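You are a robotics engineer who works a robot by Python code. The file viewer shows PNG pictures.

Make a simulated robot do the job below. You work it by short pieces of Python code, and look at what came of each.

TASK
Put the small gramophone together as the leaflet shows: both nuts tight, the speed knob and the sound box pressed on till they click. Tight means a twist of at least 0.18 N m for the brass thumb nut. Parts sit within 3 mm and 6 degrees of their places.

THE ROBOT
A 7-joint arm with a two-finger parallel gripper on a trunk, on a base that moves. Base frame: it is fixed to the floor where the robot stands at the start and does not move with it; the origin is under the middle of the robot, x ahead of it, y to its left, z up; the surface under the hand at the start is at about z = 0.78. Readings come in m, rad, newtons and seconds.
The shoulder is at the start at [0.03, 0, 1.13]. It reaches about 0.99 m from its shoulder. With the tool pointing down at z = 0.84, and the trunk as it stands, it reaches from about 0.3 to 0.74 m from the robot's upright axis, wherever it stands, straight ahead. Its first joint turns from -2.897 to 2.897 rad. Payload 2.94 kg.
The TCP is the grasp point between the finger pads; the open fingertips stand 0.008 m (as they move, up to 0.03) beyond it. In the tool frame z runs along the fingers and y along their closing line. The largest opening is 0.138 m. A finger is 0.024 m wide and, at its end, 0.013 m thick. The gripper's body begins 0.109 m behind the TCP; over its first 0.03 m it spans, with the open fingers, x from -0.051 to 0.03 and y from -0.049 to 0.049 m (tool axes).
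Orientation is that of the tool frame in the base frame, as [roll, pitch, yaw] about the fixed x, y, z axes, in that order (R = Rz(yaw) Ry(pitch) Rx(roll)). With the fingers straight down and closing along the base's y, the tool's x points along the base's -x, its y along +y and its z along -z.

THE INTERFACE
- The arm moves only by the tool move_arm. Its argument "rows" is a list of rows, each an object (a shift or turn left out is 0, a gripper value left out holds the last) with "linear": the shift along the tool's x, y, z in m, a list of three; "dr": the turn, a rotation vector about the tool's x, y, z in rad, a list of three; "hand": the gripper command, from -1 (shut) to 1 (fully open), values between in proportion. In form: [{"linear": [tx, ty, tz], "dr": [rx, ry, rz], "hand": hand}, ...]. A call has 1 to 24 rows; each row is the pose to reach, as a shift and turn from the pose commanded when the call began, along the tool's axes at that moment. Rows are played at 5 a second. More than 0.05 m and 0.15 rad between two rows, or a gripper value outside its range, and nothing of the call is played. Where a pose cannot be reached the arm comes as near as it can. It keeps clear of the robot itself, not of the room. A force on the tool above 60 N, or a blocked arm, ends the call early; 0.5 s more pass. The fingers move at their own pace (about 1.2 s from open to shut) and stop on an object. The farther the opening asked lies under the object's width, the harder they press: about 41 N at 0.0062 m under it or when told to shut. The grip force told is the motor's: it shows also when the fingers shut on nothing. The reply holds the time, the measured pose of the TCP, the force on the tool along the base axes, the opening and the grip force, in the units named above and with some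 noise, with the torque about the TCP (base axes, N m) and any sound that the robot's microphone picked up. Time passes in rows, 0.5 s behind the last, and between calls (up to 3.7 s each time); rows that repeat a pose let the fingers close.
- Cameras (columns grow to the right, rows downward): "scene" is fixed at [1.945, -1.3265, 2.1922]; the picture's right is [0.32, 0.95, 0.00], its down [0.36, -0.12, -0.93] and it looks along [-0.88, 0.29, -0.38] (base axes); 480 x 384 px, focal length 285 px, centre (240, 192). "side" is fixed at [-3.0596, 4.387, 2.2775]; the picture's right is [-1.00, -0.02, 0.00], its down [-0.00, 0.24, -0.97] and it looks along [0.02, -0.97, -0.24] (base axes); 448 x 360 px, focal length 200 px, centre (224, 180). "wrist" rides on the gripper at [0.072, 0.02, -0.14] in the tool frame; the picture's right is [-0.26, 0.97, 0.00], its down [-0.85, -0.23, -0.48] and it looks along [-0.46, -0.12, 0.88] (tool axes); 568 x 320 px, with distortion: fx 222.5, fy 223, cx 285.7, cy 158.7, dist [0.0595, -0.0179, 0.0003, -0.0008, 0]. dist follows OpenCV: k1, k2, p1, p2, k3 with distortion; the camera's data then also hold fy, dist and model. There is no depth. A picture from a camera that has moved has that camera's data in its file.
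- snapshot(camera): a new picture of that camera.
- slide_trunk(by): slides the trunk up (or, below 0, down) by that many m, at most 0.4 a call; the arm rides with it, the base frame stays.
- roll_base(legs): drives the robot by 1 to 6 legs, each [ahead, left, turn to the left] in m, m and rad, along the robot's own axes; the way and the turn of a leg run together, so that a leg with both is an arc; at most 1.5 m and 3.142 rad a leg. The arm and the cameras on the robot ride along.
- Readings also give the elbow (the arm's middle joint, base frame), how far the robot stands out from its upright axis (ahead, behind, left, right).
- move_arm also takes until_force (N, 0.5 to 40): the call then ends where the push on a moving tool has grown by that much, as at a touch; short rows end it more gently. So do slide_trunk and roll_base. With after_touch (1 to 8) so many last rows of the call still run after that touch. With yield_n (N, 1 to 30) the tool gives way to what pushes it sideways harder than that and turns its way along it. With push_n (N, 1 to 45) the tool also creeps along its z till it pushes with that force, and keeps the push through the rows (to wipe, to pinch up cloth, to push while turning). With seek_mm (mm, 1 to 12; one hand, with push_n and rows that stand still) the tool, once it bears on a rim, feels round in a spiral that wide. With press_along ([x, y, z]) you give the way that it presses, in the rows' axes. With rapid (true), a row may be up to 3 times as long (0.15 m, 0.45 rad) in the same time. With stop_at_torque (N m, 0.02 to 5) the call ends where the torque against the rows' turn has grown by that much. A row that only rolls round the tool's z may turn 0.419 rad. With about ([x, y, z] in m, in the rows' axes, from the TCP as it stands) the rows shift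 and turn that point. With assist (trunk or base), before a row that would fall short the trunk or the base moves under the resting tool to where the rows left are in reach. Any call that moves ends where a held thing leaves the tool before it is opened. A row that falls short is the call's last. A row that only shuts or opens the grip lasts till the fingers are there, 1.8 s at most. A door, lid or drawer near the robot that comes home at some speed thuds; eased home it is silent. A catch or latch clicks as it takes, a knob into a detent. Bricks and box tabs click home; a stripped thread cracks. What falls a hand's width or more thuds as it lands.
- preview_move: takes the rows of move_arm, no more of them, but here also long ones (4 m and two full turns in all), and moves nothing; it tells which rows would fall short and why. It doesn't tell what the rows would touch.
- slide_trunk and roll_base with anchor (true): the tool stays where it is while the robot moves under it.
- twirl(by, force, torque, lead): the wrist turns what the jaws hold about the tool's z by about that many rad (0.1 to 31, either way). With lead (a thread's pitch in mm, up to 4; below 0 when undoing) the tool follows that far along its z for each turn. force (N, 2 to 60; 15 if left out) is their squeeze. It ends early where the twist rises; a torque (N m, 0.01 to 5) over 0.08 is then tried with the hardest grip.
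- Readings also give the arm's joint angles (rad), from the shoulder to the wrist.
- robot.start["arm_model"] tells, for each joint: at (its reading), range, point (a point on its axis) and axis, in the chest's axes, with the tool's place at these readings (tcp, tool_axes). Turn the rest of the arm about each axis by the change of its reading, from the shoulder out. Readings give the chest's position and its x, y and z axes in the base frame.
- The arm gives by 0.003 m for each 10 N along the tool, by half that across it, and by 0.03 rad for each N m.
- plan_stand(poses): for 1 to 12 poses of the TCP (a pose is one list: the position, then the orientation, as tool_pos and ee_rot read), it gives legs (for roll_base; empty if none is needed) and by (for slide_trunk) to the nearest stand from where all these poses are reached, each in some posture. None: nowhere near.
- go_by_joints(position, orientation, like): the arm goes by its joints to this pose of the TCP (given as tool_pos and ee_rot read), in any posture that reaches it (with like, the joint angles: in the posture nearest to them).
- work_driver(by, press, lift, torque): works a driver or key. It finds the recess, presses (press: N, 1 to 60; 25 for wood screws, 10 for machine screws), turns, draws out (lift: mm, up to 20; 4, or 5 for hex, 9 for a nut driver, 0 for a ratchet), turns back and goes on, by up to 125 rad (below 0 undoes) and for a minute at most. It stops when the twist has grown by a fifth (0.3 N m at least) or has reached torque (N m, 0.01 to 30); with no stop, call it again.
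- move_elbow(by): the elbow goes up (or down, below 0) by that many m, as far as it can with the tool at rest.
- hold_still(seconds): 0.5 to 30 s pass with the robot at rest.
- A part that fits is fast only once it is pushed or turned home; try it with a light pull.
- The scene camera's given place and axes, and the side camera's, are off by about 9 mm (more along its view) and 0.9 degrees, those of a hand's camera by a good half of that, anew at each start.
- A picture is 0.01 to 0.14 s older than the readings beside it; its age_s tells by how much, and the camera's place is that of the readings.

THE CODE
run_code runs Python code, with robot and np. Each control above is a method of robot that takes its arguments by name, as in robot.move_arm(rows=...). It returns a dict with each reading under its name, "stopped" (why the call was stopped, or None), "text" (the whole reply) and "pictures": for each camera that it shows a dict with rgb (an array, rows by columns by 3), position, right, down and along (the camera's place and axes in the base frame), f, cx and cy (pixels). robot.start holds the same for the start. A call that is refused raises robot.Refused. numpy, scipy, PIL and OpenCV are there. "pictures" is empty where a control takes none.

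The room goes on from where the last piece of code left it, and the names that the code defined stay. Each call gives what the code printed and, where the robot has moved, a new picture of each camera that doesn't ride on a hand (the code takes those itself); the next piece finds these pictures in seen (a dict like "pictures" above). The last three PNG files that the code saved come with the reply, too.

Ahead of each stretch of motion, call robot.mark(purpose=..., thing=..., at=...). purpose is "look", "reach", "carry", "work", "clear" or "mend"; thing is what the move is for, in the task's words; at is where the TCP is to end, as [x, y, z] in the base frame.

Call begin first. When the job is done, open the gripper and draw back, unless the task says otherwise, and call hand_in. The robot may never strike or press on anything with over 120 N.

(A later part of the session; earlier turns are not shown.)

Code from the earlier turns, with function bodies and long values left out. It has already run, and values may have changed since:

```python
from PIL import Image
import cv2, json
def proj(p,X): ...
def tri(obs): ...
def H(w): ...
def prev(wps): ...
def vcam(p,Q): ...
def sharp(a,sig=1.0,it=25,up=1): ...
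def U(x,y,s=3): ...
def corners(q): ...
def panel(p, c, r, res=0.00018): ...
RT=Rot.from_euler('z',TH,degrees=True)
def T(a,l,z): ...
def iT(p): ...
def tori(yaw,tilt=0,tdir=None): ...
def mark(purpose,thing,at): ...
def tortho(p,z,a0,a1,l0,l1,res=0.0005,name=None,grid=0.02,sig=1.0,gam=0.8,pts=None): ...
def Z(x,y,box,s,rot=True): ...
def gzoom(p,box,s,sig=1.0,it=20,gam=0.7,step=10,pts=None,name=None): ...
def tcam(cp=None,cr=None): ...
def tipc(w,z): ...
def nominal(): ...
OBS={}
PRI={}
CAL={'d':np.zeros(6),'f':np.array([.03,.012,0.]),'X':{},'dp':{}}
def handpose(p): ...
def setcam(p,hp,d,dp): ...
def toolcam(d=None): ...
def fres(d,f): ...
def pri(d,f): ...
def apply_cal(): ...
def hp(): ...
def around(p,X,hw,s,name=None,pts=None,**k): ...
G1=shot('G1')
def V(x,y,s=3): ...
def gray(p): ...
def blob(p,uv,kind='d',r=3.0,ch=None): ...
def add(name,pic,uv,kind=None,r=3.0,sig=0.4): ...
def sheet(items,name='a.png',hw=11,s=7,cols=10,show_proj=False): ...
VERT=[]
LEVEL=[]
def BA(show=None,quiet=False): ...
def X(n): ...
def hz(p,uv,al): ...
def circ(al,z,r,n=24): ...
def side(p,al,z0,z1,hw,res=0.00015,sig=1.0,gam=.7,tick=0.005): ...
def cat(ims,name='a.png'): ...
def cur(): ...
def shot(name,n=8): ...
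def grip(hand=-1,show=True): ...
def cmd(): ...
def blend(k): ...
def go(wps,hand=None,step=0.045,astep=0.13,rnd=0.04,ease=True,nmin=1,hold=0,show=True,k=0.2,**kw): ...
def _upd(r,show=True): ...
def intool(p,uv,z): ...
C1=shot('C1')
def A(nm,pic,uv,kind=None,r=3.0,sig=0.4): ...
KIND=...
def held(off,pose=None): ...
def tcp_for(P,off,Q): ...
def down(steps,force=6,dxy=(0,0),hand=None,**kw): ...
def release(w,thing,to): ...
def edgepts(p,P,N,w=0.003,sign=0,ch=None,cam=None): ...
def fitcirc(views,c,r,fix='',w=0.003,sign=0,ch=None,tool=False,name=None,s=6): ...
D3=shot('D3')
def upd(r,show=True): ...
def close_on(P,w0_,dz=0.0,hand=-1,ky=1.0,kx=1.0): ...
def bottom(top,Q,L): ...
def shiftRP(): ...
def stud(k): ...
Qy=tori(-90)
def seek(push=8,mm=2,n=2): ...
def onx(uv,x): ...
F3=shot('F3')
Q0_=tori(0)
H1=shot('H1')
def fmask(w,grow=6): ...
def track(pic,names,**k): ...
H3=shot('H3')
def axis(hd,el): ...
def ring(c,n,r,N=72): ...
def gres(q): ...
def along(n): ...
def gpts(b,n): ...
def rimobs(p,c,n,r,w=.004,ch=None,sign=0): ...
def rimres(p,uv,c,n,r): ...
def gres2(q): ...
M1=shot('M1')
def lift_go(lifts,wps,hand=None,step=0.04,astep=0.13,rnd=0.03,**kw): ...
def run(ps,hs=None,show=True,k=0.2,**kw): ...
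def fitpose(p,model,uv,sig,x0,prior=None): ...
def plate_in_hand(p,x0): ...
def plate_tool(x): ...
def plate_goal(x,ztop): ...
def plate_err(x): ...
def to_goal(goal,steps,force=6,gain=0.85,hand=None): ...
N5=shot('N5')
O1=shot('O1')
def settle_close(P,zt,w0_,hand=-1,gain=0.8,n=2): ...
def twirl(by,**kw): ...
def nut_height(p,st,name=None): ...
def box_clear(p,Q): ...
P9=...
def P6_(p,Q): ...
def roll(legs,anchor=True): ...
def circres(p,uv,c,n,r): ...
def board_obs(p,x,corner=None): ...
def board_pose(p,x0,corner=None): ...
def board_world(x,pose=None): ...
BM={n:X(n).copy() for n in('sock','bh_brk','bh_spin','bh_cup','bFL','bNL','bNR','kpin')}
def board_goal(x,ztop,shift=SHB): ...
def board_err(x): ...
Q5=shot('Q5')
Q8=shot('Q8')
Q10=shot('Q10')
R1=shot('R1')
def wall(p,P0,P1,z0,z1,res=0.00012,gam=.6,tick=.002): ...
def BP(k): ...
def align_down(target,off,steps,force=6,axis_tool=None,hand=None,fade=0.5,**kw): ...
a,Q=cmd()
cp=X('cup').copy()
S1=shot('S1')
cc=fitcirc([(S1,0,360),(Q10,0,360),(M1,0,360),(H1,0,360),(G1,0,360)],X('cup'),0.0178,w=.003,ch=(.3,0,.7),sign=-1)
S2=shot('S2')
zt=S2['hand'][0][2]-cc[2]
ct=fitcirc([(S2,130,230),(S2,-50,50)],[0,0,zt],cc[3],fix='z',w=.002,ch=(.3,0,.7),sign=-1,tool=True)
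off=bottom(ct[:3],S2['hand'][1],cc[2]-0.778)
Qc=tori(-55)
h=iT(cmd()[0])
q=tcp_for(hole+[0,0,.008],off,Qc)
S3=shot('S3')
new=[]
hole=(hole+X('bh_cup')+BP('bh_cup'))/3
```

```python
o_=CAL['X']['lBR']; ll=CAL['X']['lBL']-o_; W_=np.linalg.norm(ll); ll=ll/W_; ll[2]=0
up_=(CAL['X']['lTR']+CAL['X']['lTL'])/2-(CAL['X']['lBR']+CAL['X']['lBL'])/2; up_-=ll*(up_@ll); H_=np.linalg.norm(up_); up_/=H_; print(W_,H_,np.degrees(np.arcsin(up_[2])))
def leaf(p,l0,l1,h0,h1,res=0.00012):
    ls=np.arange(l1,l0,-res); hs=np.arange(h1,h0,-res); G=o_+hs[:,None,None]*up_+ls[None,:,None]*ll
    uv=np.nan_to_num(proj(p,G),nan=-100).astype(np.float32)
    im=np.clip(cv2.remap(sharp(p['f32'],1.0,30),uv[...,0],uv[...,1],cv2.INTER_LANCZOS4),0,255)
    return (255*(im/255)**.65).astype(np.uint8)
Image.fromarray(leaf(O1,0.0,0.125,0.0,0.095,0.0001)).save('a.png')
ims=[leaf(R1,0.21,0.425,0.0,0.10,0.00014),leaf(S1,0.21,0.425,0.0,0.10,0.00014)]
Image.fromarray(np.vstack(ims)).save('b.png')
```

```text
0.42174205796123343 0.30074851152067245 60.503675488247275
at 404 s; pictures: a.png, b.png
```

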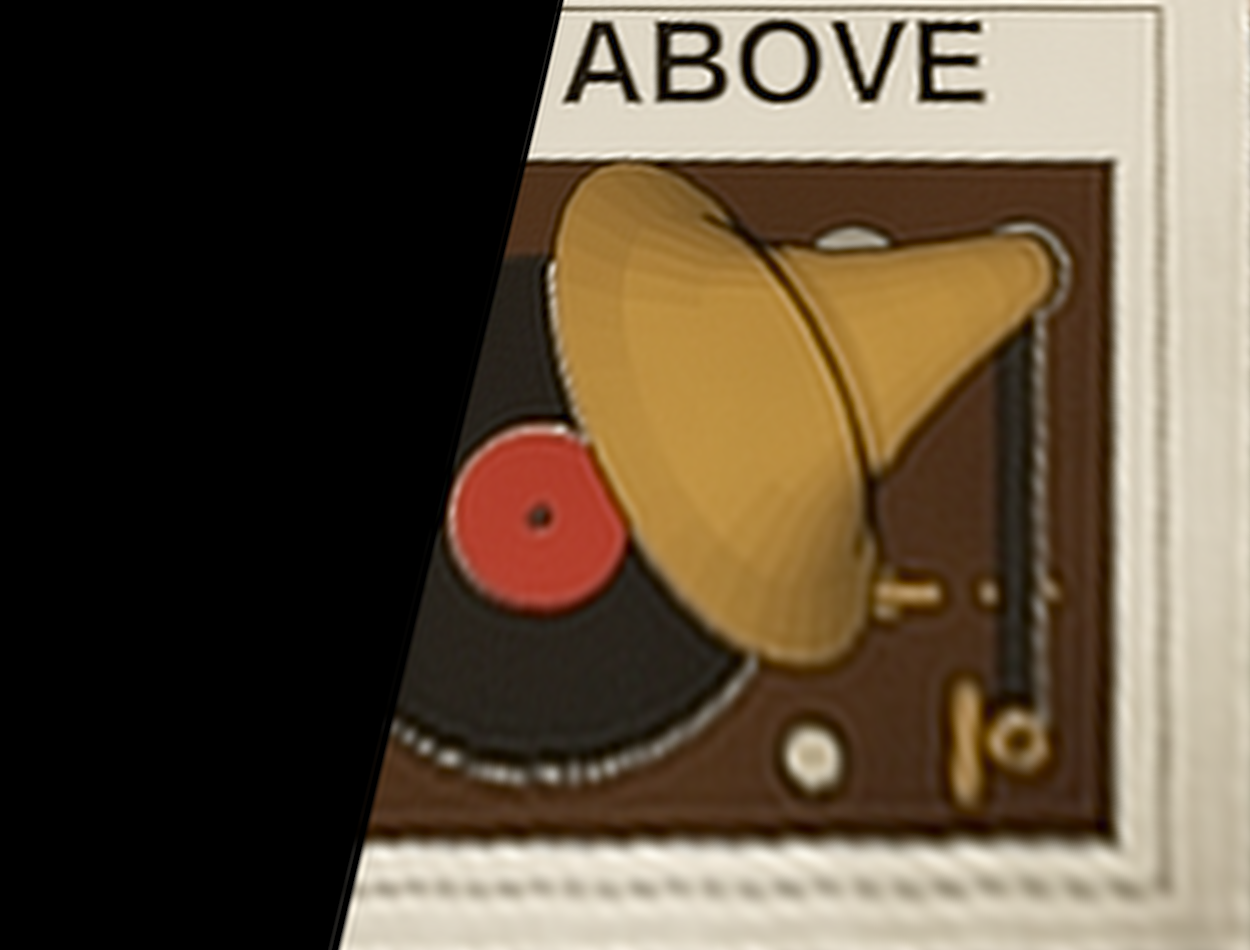

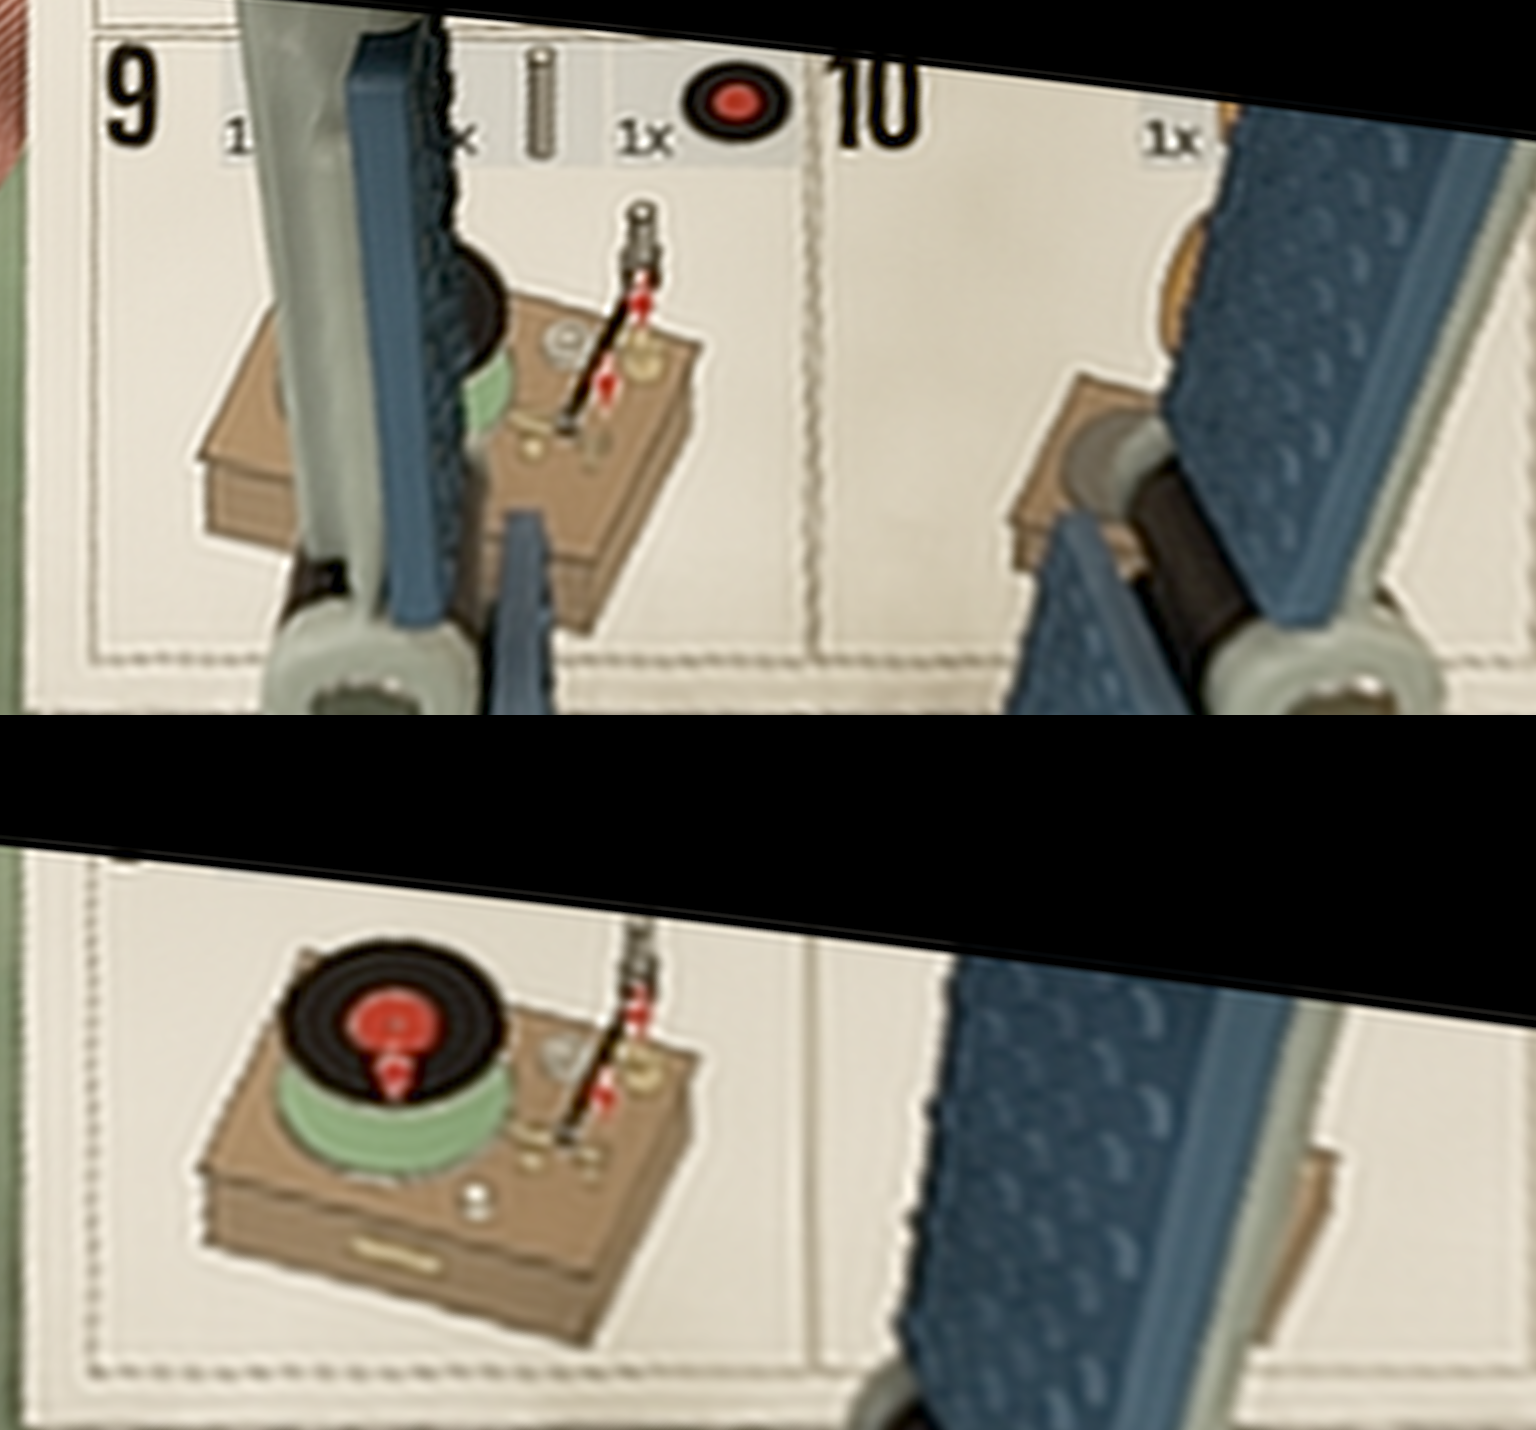

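```python
for n_ in('Q5','Q8'): pass
k0=iT(tri([(Q5,V(432,292,2.5)),(N5,(437.7,256.5)),(C1,V(397,656))])[0]); print(k0)
ims=[around(p,k0-[0,0,.015],30,6,gam=.6) for p in(Q5,Q8,N5,F3,P9,C1,H3,S3)]
ims=[cv2.resize(i,(360,360)) for i in ims]
Image.fromarray(np.vstack([np.hstack(ims[:4]),np.hstack(ims[4:])])).save('a.png')
cat([wall(p,(k0[0],k0[1]+.04),(k0[0],k0[1]-.04),.772,.84,res=.00016/1.0,tick=.004) for p in(H3,D3,Q5)],'b.png')
```

```text
[ 0.4727 -0.1146  0.8267]
at 404 s; pictures: a.png, b.png
```

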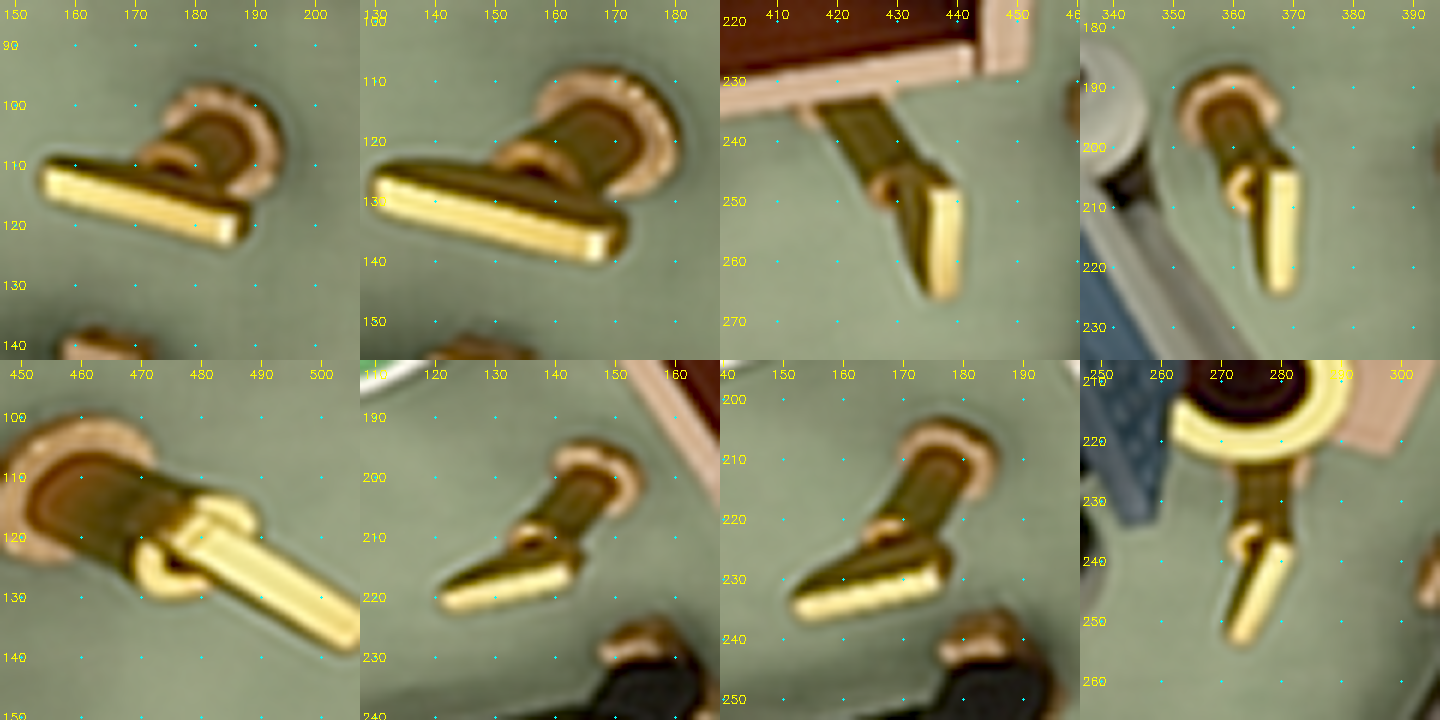

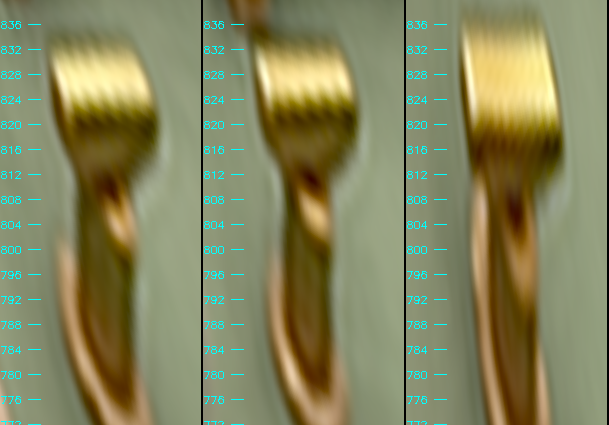

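```python
for pic,u1,u2 in [('Q5',(186,120.3),(156,112.5)),('Q8',(167.5,137.3),(131,128)),('F3',(368,204),(368,224)),('H3',(175.8,229),(153,234.3)),('C1',(141.8,216),(122.3,220.3)),('S3',(279.3,237.5),(273.2,252.3))]:
    add('keyL',pic,u1,sig=.7); add('keyR',pic,u2,sig=.7)
LEVEL.append(('keyL','keyR')); BA(['keyL','keyR'],quiet=True); ky=(X('keyL')+X('keyR'))/2
h=iT(cmd()[0])
release(0.047,'needle cup',T(h[0],h[1],0.96))
S4=shot('S4',n=6)
mark('reach','winding key',T(ky[0],ky[1],0.828))
go([(T(h[0],h[1],0.965),Qc),(T(ky[0],ky[1]+.01,0.955),tori(-88)),(T(ky[0],ky[1],0.88),Qy),(T(ky[0],ky[1],0.845),Qy),(T(ky[0],ky[1],0.833),Qy)],hand=lambda t:H(0.047 if t<.25 else 0.034),rnd=0.03)
U1=shot('U1')
cat([gzoom(S4,(230,100,350,220),4),gzoom(U1,(0,0,568,320),2.2,step=20,pts=[proj(U1,CAL['X'][k]) for k in('keyL','keyR','tt','rec','bFR')])],'b.png')
```

```text
keyL      [472.9 -99.2 825.6] sd [0.9 0.8 1.2] Q5:0.4 Q8:0.7 F3:0.7 H3:0.7 C1:0.5 S3:1.0
keyR      [ 473.2 -132.9  825.6] sd [0.9 1.  1.2] Q5:0.2 Q8:0.2 F3:1.1 H3:0.3 C1:0.1 S3:0.2
S4 hand [426.6  69.4 903.3] yaw -55.0 z [-0.003  -0.0006]
t406.6 F [0.9, 0.4, 1.0] T [-0.04, -0.01, 0.02] w 0.0335 g 0.0 | stop: None 
    at [ 473.1 -115.   832.7] meas-cmd mm [-0.   1.  -0.3] mrad [-1. -3.  4.] F(table) [1.  0.2 1. ]
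U1 hand [ 473.2 -116.2  832.7] yaw -89.8 z [ 0.0031 -0.001 ]
at 407 s; pictures: scene, side, b.png
```

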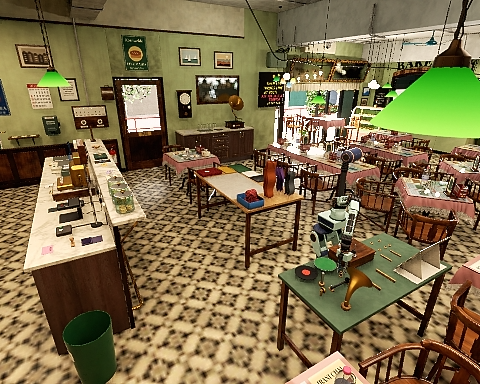

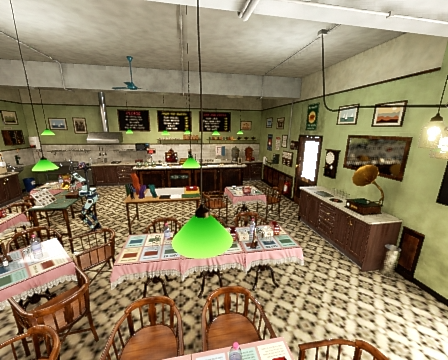

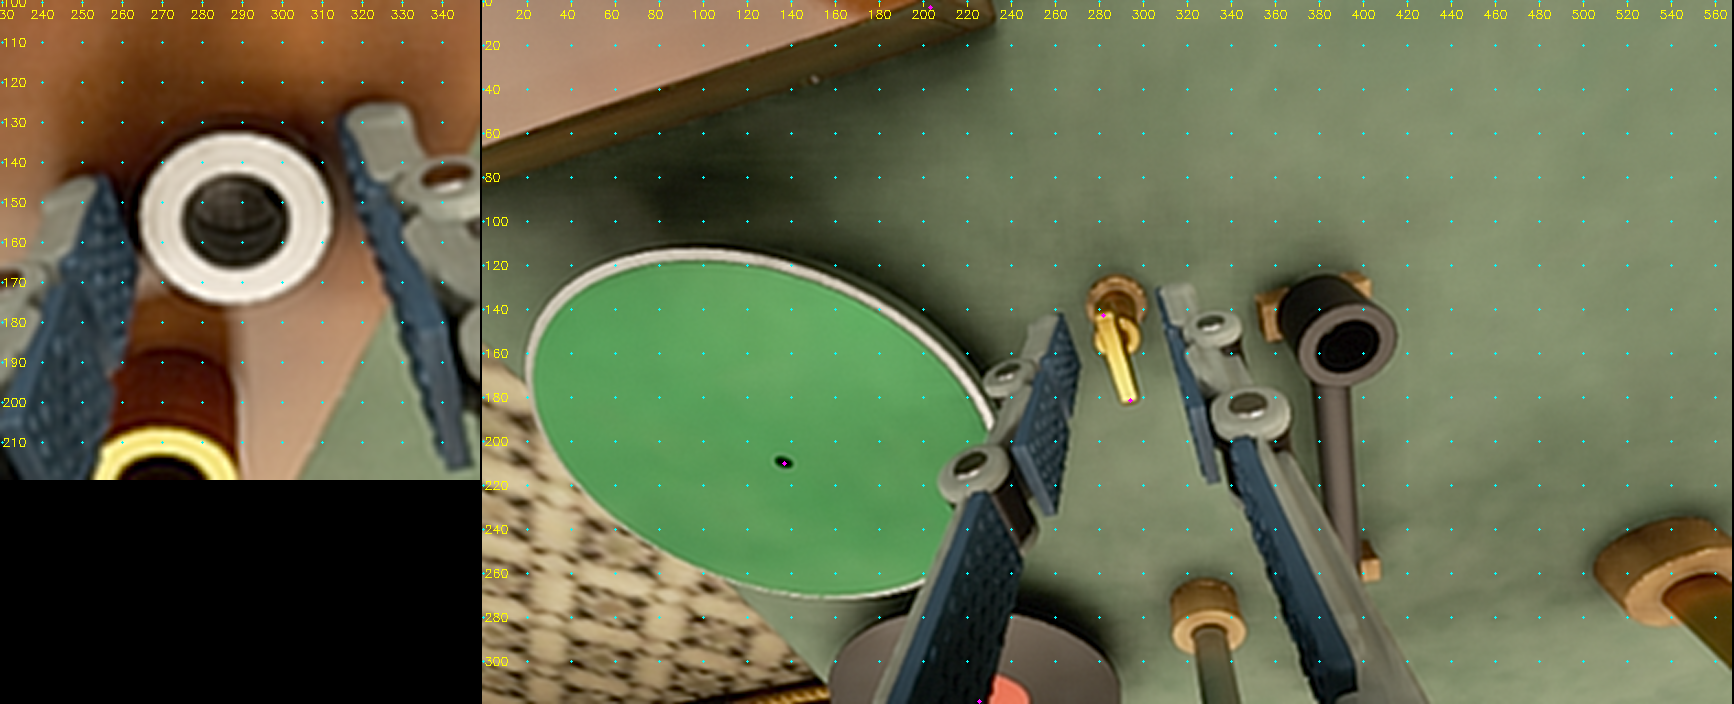

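```python
add('tt','U1',(136.5,209.3),'d',5); add('keyL','U1',(282,142.7),sig=.8); add('keyR','U1',(294,181),sig=.8); BA(['keyL','keyR','tt'],quiet=True)
ks=fitcirc([(U1,-150,-30),(U1,30,150),(Q8,120,240),(P9,-40,30),(P9,140,220),(F3,120,240)][:2]+[(Q8,130,230),(P9,150,210),(F3,130,230)],[*ky[:2],0.812],0.008,w=.002,name='a.png',s=10)
ky=(X('keyL')+X('keyR'))/2
settle_close([ky[0],ky[1],0.812],0.0155,0.034,hand=H(0.0105),gain=0.7)
U2=shot('U2')
gzoom(U2,(255,115,325,195),10,name='b.png',pts=proj(U2,RT.apply(np.r_[ring(np.array([*ky[:2],.812]),np.array([0,0,1.]),.008,24)[0],ring(np.array([*ky[:2],.784]),np.array([0,0,1.]),.008,24)[0],[X('keyL'),X('keyR')]])));
```

```text
keyL      [473.  -99.3 825.6] sd [0.6 0.6 0.9] Q5:0.4 Q8:0.6 F3:0.7 H3:0.8 C1:0.5 S3:1.0 U1:0.2
keyR      [ 473.2 -132.9  825.6] sd [0.6 0.7 0.9] Q5:0.2 Q8:0.2 F3:1.1 H3:0.2 C1:0.1 S3:0.2 U1:0.1
tt        [ 328.  -136.   810.5] sd [0.3 0.5 0.6] C1:0.2 w0:0.2 D3:0.1 E3:0.0 H3:0.1 K1:0.1 K2:0.1 M3:0.2 N4:0.1 R3:0.2 R4:0.2 S3:0.1 U1:0.1
circle [ 473.17 -115.56  811.87    8.08] mad 0.25 181
offset in tool [ 0.1 -0.2  5.4]
t408.6 F [-0.4, -0.2, -0.3] T [0.0, 0.01, -0.02] w 0.0158 g 26.0 | stop: None 
    at [ 472.5 -115.3  829.2] meas-cmd mm [-0.5  0.5  1.6] mrad [-1. -0.  4.] F(table) [-0.1  0.1  0.2]
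U2 hand [ 473.3 -116.4  828.1] yaw -89.8 z [ 0.0025 -0.0011]
at 409 s; pictures: scene, side, a.png, b.png
```

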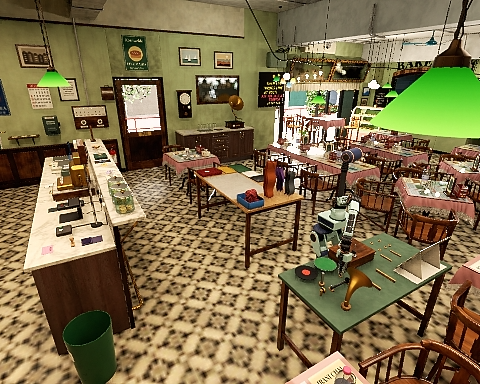

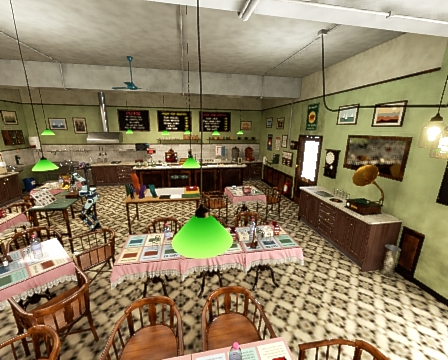

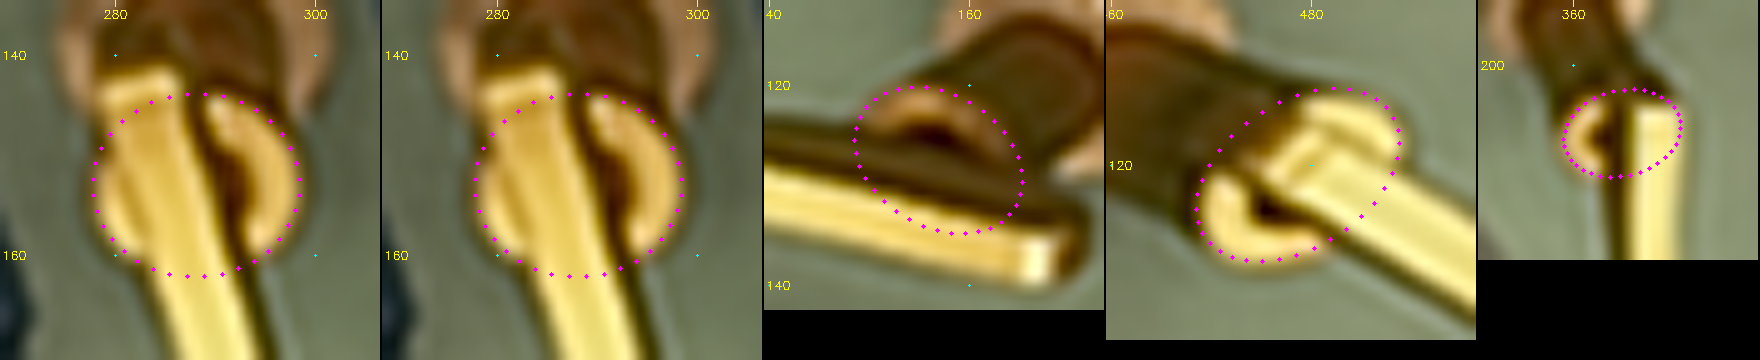

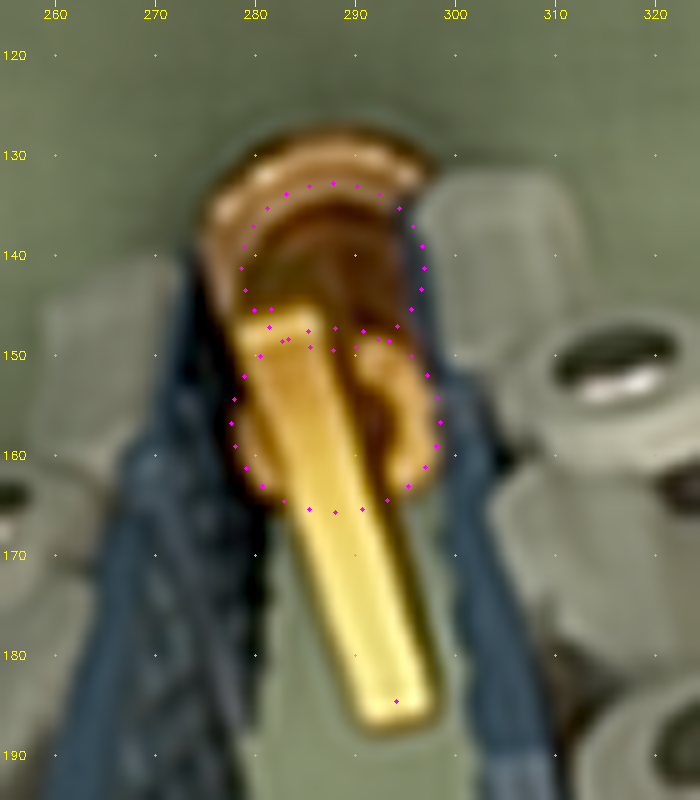

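```python
off=np.array([0.0003,0.0,0.0405]); Qk=U2['hand'][1]; Qk=tori(-90)
for n_ in('keyL','keyR'): OBS['o_'+n_]=OBS.pop(n_); CAL['X']['o_'+n_]=CAL['X'].pop(n_)
LEVEL.remove(('keyL','keyR')); LEVEL.append(('o_keyL','o_keyR'))
h=iT(cmd()[0]); q=tcp_for(X('btip')+[0,0,.008],off,Qk)
mark('carry','winding key',q-[0,0,0.032])
lift_go([4,8,12],[(T(h[0],h[1],0.985),Qk),(q+[0,0,0.04],Qk),(q+[0,0,0.01],Qk),(q,Qk)])
U3=shot('U3')
gzoom(U3,(0,0,568,320),2.5,step=20,name='b.png',pts=proj(U3,np.array([CAL['X'][k] for k in('stip','btip','tt','sock','bFR','bNR','bh_cup')])));
```

```text
t412.1 F [-0.1, 0.4, -1.0] T [-0.04, -0.03, 0.01] w 0.0158 g 25.7 | stop: None 
    at [322.9  55.7 947.2] meas-cmd mm [ 0.4 -1.3  2.1] mrad [-1. -1.  4.] F(table) [-0.   0.4 -1. ]
U3 hand [322.9  55.9 947. ] yaw -89.7 z [ 0.0023 -0.0011]
at 412 s; pictures: scene, side, b.png
```

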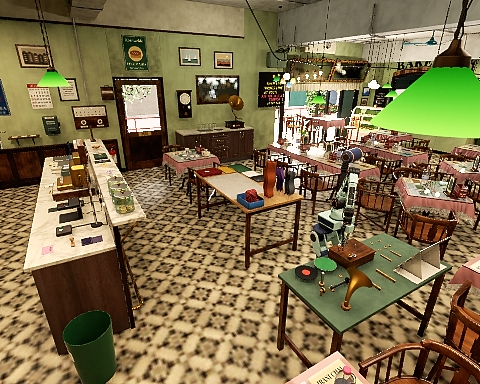

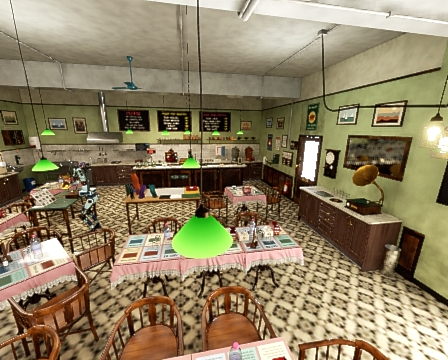

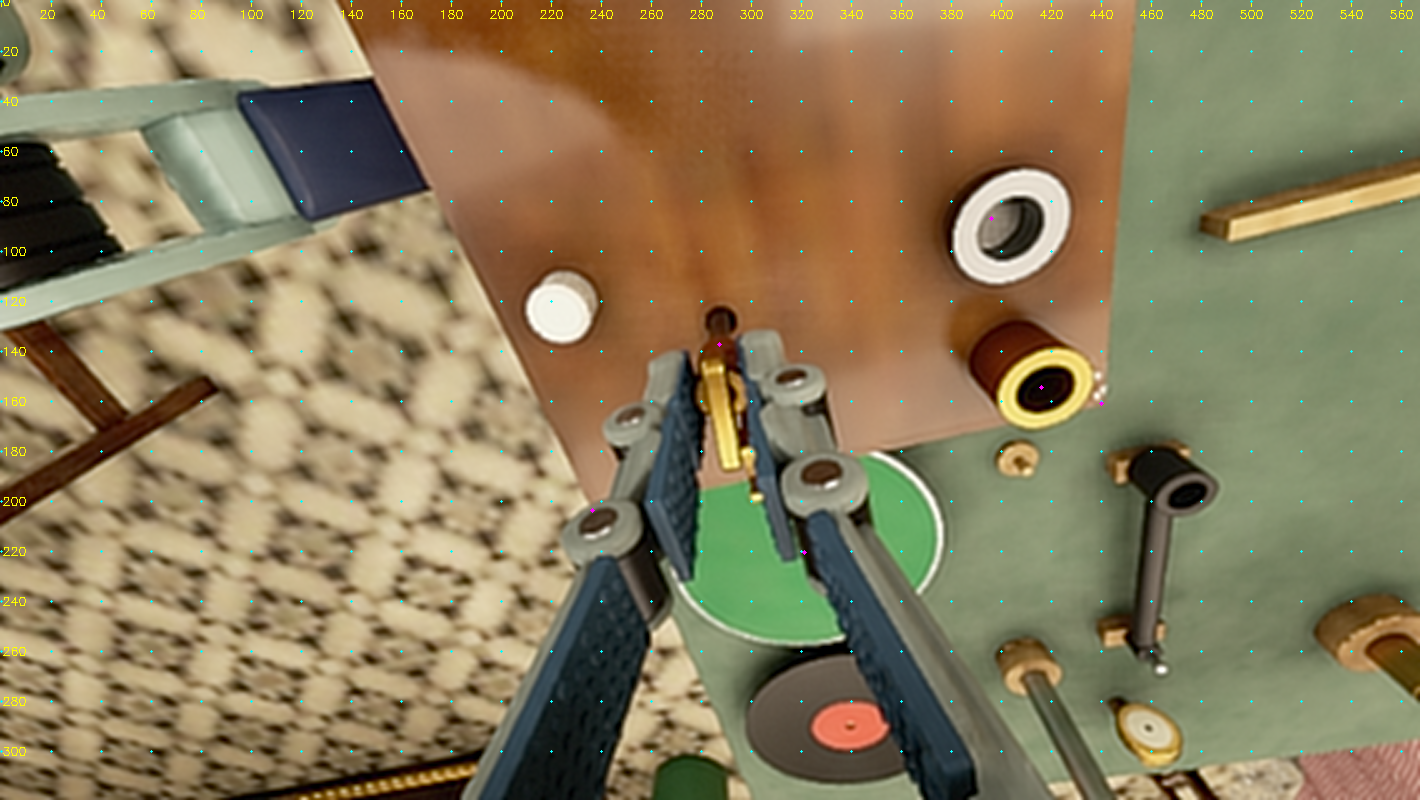

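```python
import inspect
print(KIND)
print(cur(), cmd())
```

```text
{'p_gov': ('b', 4), 'p_spin': ('b', 4), 'p_cop': ('b', 4), 'p_brs': ('b', 4), 'p_bar': ('b', 4), 'spin': ('b', 4), 'barl': ('b', 4), 'rh_cop': ('d', 3), 'rh_brs': ('d', 3), 'rh_sR': ('d', 3), 'pilB': ('d', 3), 'tt': ('d', 3), 'copper': ('d', 3), 'brass': ('d', 3), 'rh_bar': ('d', 5), 'rh_spin': ('d', 6), 'nut1': ('d', 3), 'bh_spin': ('d', 4), 'cup': ('d', 7), 'pilA': ('d', 3.5), 'rh_sL': ('d', 3), 'rh_gov': ('d', 3), 'kpin': ('b', 3.5), 'bh_brk': ('d', 4.5), 'btip': ('b', 4.5), 'sL': ('b', 3.5), 'sR': ('b', 3.5), 'stip': ('b', 4.5), 'bh_cup': ('d', 10)}
(array([0.3053, 0.1191, 0.947 ]), Rotation.from_matrix(array([[-0.2037,  0.979 ,  0.0025],
                            [ 0.979 ,  0.2037, -0.0006],
                            [-0.0011,  0.0023, -1.    ]]))) (array([0.3048, 0.12  , 0.9455]), Rotation.from_matrix(array([[-0.2002,  0.9797,  0.0002],
                            [ 0.9797,  0.2002, -0.0002],
                            [-0.0002,  0.0001, -1.    ]])))
at 412 s; pictures: none, as the robot has not moved
```

```python
for n in ['sock','rec','btip','stip','tt','bh_cup']: print(n,(X(n)*1000).round(1),proj(U3,CAL['X'][n]).round(1))
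V_=V
from PIL import Image
Image.fromarray(U3['rgb']).resize((1704,960),Image.LANCZOS).save('a.png')
print((held(off)*1000).round(1))
```

```text
(target, off, steps, force=6, axis_tool=None, hand=None, fade=0.5, **kw)
sock [430.4  12.2 899.9] [415.8 154.1]
rec [ 328.1 -336.3  803.7] [339.4 288.9]
btip [322.5  57.4 896.6] [287.2 137.2]
stip [348.1 173.9 905.8] [277.7 -47.1]
tt [ 328.  -136.   810.5] [320.9 220.5]
bh_cup [426.3  68.4 871.9] [395.9  86.7]
[323.   56.1 906.5]
at 412 s; pictures: a.png
```

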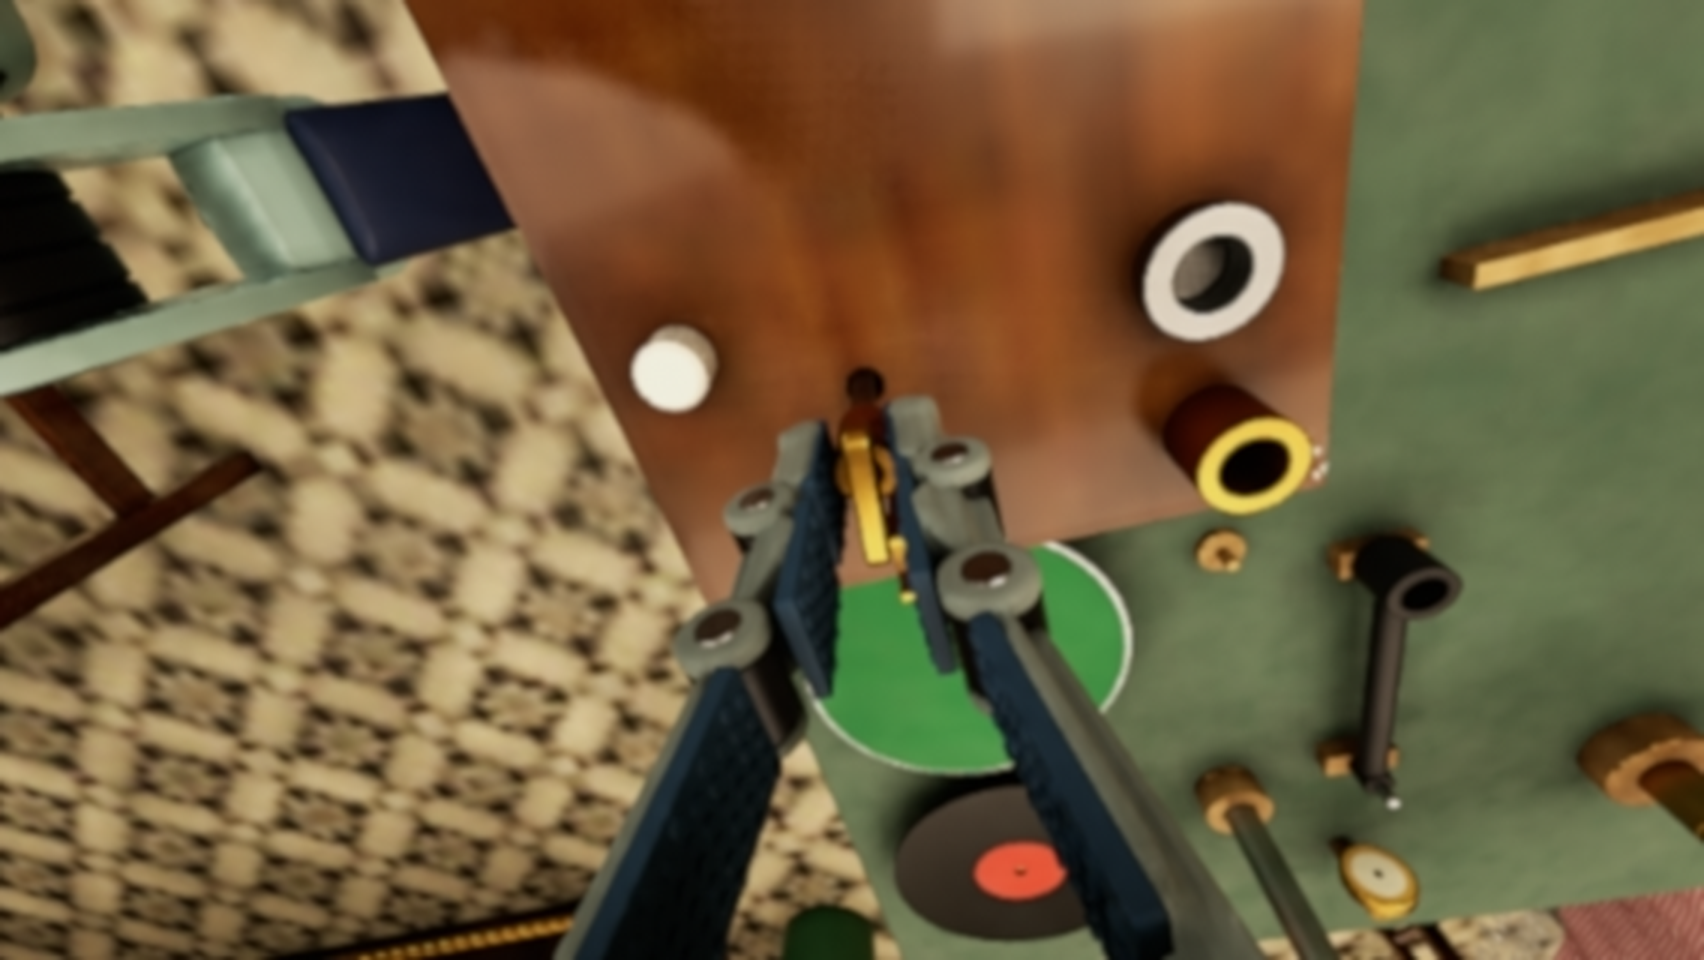

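```python
print(add('sock','U3',(417.5,153.5),'d',8), add('rec','U3',(340,290.5),'d',2))
BA(show=['sock','rec','btip'])
print((held(off)*1000).round(1))
a=around(U3,X('btip'),0.03,8,'a.png',pts=[CAL['X']['btip'],T(*X('btip')[:2],0.8724),T(*held(off))]) if False else None
```

```text
[414.814 150.299] [339.6679 290.4832]
cal [  6.36   1.72   7.3    7.28 -11.84   4.54  28.47  11.8    0.81] sd [0.2 0.2 0.4 0.6 0.7 0.6 0.7 0.2 0.2] rms 0.43
sock      [430.5  12.6 899.3] sd [0.5 0.4 0.7] Q8:0.3 Q9:0.7 R3:0.8 S3:1.2 U3:1.8
rec       [ 328.1 -336.1  804.4] sd [0.7 1.8 1.3] F3:0.6 w0:0.1 D3:0.3 N4:0.3 R3:0.4 S3:0.3 U3:1.4
btip      [322.5  57.4 896.6] sd [0.2 0.2 0.4] F3:0.5 E3:0.3 H3:0.1 I3:0.1 K1:0.1 K2:0.0 K4:0.1 M3:0.1 P4:0.2 P5:0.1 P7:0.2 R3:0.1 S3:0.1
[323.2  55.  906.8]
at 412 s; pictures: none, as the robot has not moved
```

```python
del OBS['sock']['U3']; del OBS['rec']['U3']; CAL['dp'].pop('U3',None); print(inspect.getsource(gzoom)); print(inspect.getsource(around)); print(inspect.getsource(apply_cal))
BA(show=['sock','rec','btip'])
hole=T(*X('btip')[:2],0.8724)
i1=gzoom(U3,(265,110,315,170),14,10,[CAL['X']['btip'],hole,T(*held(off))],'a.png')
i2=gzoom(U3,(375,60,445,180),8,10,[CAL['X']['sock'],T(*X('bh_cup')[:2],0.879)],'b.png')
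```

```text
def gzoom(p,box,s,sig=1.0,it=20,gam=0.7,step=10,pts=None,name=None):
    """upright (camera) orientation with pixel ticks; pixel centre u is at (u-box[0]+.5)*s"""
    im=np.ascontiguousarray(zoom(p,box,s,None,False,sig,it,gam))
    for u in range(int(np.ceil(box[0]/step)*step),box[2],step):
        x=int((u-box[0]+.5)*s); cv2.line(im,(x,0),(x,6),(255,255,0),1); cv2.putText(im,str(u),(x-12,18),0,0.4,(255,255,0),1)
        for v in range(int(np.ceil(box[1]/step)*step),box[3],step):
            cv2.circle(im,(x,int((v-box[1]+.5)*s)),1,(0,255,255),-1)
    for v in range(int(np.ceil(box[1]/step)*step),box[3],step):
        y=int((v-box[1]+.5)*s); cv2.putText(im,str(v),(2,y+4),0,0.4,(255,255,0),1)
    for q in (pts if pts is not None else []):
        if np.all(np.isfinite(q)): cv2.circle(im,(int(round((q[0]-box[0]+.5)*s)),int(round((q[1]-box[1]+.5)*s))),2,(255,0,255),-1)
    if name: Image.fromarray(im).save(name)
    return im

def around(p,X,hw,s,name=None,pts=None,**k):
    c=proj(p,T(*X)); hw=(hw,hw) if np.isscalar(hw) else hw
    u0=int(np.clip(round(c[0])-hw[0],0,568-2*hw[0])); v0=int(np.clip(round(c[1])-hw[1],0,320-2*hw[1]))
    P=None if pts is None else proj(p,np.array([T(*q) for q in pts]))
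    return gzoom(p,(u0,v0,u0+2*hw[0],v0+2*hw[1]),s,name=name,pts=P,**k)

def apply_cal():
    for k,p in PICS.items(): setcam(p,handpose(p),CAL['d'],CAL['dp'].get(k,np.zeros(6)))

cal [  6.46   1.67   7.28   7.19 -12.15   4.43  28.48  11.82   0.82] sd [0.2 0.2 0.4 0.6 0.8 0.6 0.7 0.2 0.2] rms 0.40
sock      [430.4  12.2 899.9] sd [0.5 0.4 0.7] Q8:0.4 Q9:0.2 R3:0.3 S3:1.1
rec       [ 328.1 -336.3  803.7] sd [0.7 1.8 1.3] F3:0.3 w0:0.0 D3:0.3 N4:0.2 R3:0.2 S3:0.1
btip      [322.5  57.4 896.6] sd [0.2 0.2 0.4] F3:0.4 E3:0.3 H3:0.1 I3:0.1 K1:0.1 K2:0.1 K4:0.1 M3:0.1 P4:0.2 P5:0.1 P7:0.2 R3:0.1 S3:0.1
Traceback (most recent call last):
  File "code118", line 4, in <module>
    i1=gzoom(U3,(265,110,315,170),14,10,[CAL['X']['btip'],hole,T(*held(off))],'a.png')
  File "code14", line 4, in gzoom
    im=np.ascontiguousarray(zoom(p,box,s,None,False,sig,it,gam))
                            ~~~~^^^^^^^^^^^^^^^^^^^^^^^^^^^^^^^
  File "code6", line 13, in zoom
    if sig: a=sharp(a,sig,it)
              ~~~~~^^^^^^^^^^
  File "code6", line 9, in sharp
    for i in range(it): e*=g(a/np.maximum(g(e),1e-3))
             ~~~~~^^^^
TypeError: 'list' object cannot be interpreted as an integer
at 412 s; pictures: none, as the robot has not moved
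```

```python
i1=around(U3,[*X('btip')[:2],0.89],(25,30),14,'a.png',pts=[X('btip'),[*X('btip')[:2],0.8724],held(off)])
i2=around(U3,[0.43,0.035,0.89],(45,60),8,'b.png',pts=[X('sock'),[*X('bh_cup')[:2],0.876]])
```

```text
at 412 s; pictures: a.png, b.png
```

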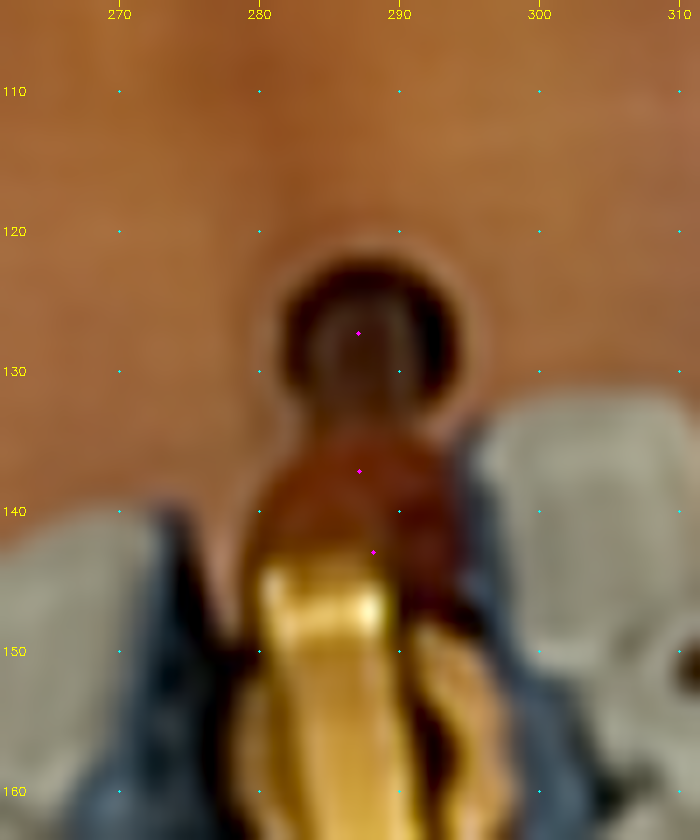

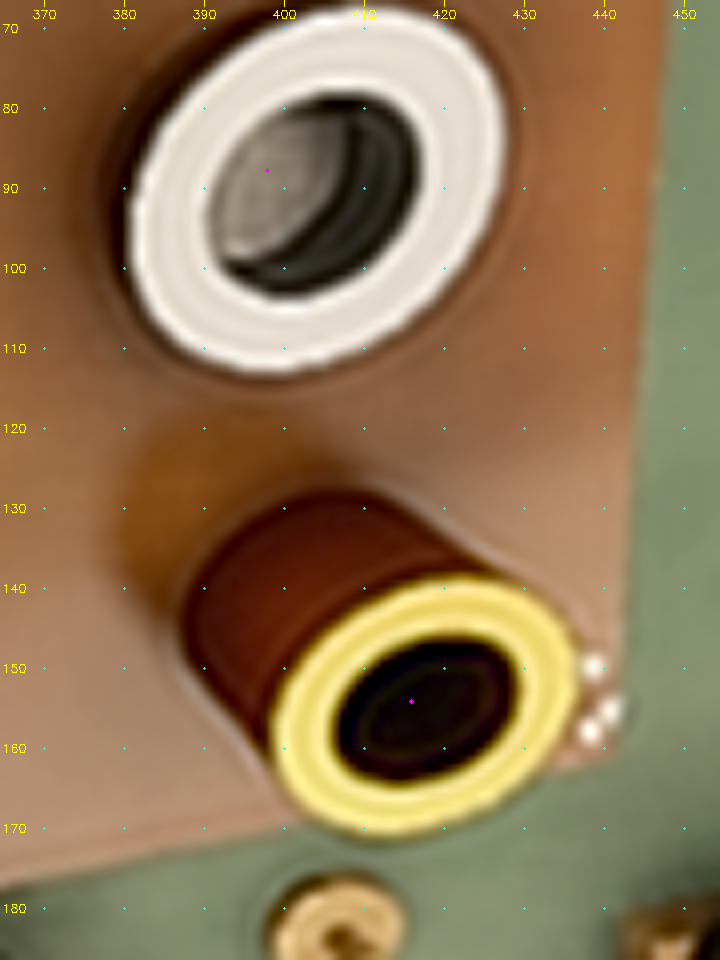

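```python
add('sock','U3',(417.7,155.1),None,sig=0.6); add('rec','U3',(339.7,290.4),None,sig=0.6)
add('ahole','U3',(287.9,128.1),None,sig=0.4); PRI['ahole']=(0.8724,0.0004); VERT.append(['btip','ahole'])
BA(show=['sock','rec','btip','ahole'])
print((held(off)*1000).round(1))
mark('carry','winding key',T(0.3225,0.0574,0.913))
r=align_down(X('btip'),off,[3,4,3,2,2,3,4,4,4,3,2,2,1.5],force=5)
U4=shot('U4',1) if False else None
print(r['text'][-300:])
```

```text
cal [  6.44   1.66   7.31   7.28 -12.03   4.37  28.47  11.82   0.81] sd [0.2 0.2 0.4 0.6 0.7 0.6 0.7 0.2 0.2] rms 0.41
sock      [430.6  12.1 900. ] sd [0.5 0.4 0.7] Q8:0.5 Q9:0.2 R3:0.2 S3:1.0 U3:0.4
rec       [ 328.1 -336.2  804.1] sd [0.7 1.8 1.3] F3:0.5 w0:0.0 D3:0.2 N4:0.2 R3:0.2 S3:0.1 U3:0.6
btip      [322.5  57.3 896.6] sd [0.2 0.2 0.4] F3:0.4 E3:0.4 H3:0.0 I3:0.1 K1:0.1 K2:0.1 K4:0.1 M3:0.1 P4:0.2 P5:0.1 P7:0.2 R3:0.1 S3:0.1
ahole     [322.5  57.3 872.4] sd [0.3 0.3 0.4] U3:0.1
[322.5  56.7 905.7]
error [ 0.1  0.6 -9.1] tracking [-0.2 -0.4  0.7] righting mrad [0. 0. 0.]
t414.8 F [-0.1, -0.3, -1.0] T [0.02, 0.0, 0.01] w 0.0158 g 25.6 | stop: stopped in row 11: the force on the tool changed by as much as was asked; the commanded pose now lies on the row's line, as far along as the tool got 
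    at [322.9  58.3 915.5] meas-cmd mm [0.4 1.1 0. ] mrad [ 1. -1. -5.] F(table) [-0.2 -0.3 -1. ]
    went down 30.7 of 37.5; held point [323.   58.6 875. ]
low a turn about the tool's z of: [3.142, -4.887]
trunk travel left (down, up): [-0.349, 0.105]
robot x, y, heading: [-0.0583, 0.2873, 0.21]
stands out: [0.373, 0.283, 0.283, 0.293]
chest position: [-0.0583, 0.2862, 1.1282]
chest axes: [[0.9782, 0.2075, 0.0], [-0.2075, 0.9782, 0.0], [0.0, 0.0, 1.0]]
at 415 s; pictures: scene, side
```

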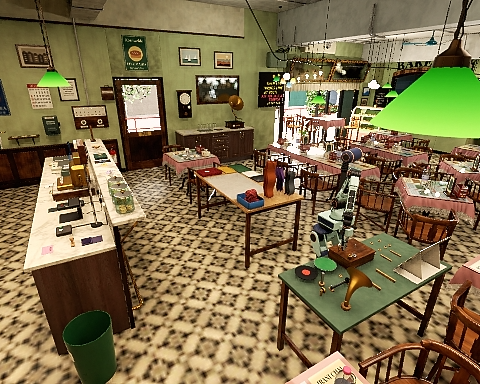

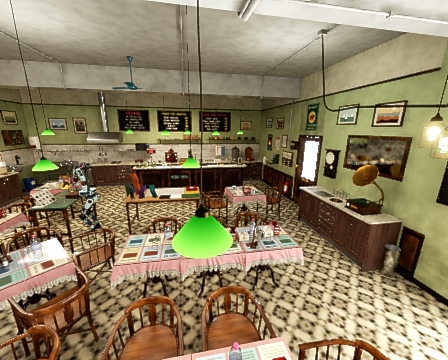

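```python
r=down([0.8,0.8,0.8,0.8],force=4)
U4=shot('U4',3)
print((held(off)*1000).round(1))
Image.fromarray(U4['rgb']).resize((1704,960),Image.LANCZOS).save('a.png')
```

```text
t416.2 F [-0.6, -0.2, 0.3] T [0.01, -0.01, -0.01] w 0.0158 g 26.2 | stop: stopped in row 4: the force on the tool changed by as much as was asked; the commanded pose now lies on the row's line, as far along as the tool got 
    at [322.9  58.3 915.5] meas-cmd mm [0.3 0.9 0. ] mrad [ 1. -1. -4.] F(table) [-0.6 -0.1  0.3]
    went down 0.0 of 3.2
U4 hand [323.   57.2 915.3] yaw -90.3 z [0.0022 0.0019]
[323.1  57.6 874.8]
at 416 s; pictures: scene, side, a.png
```

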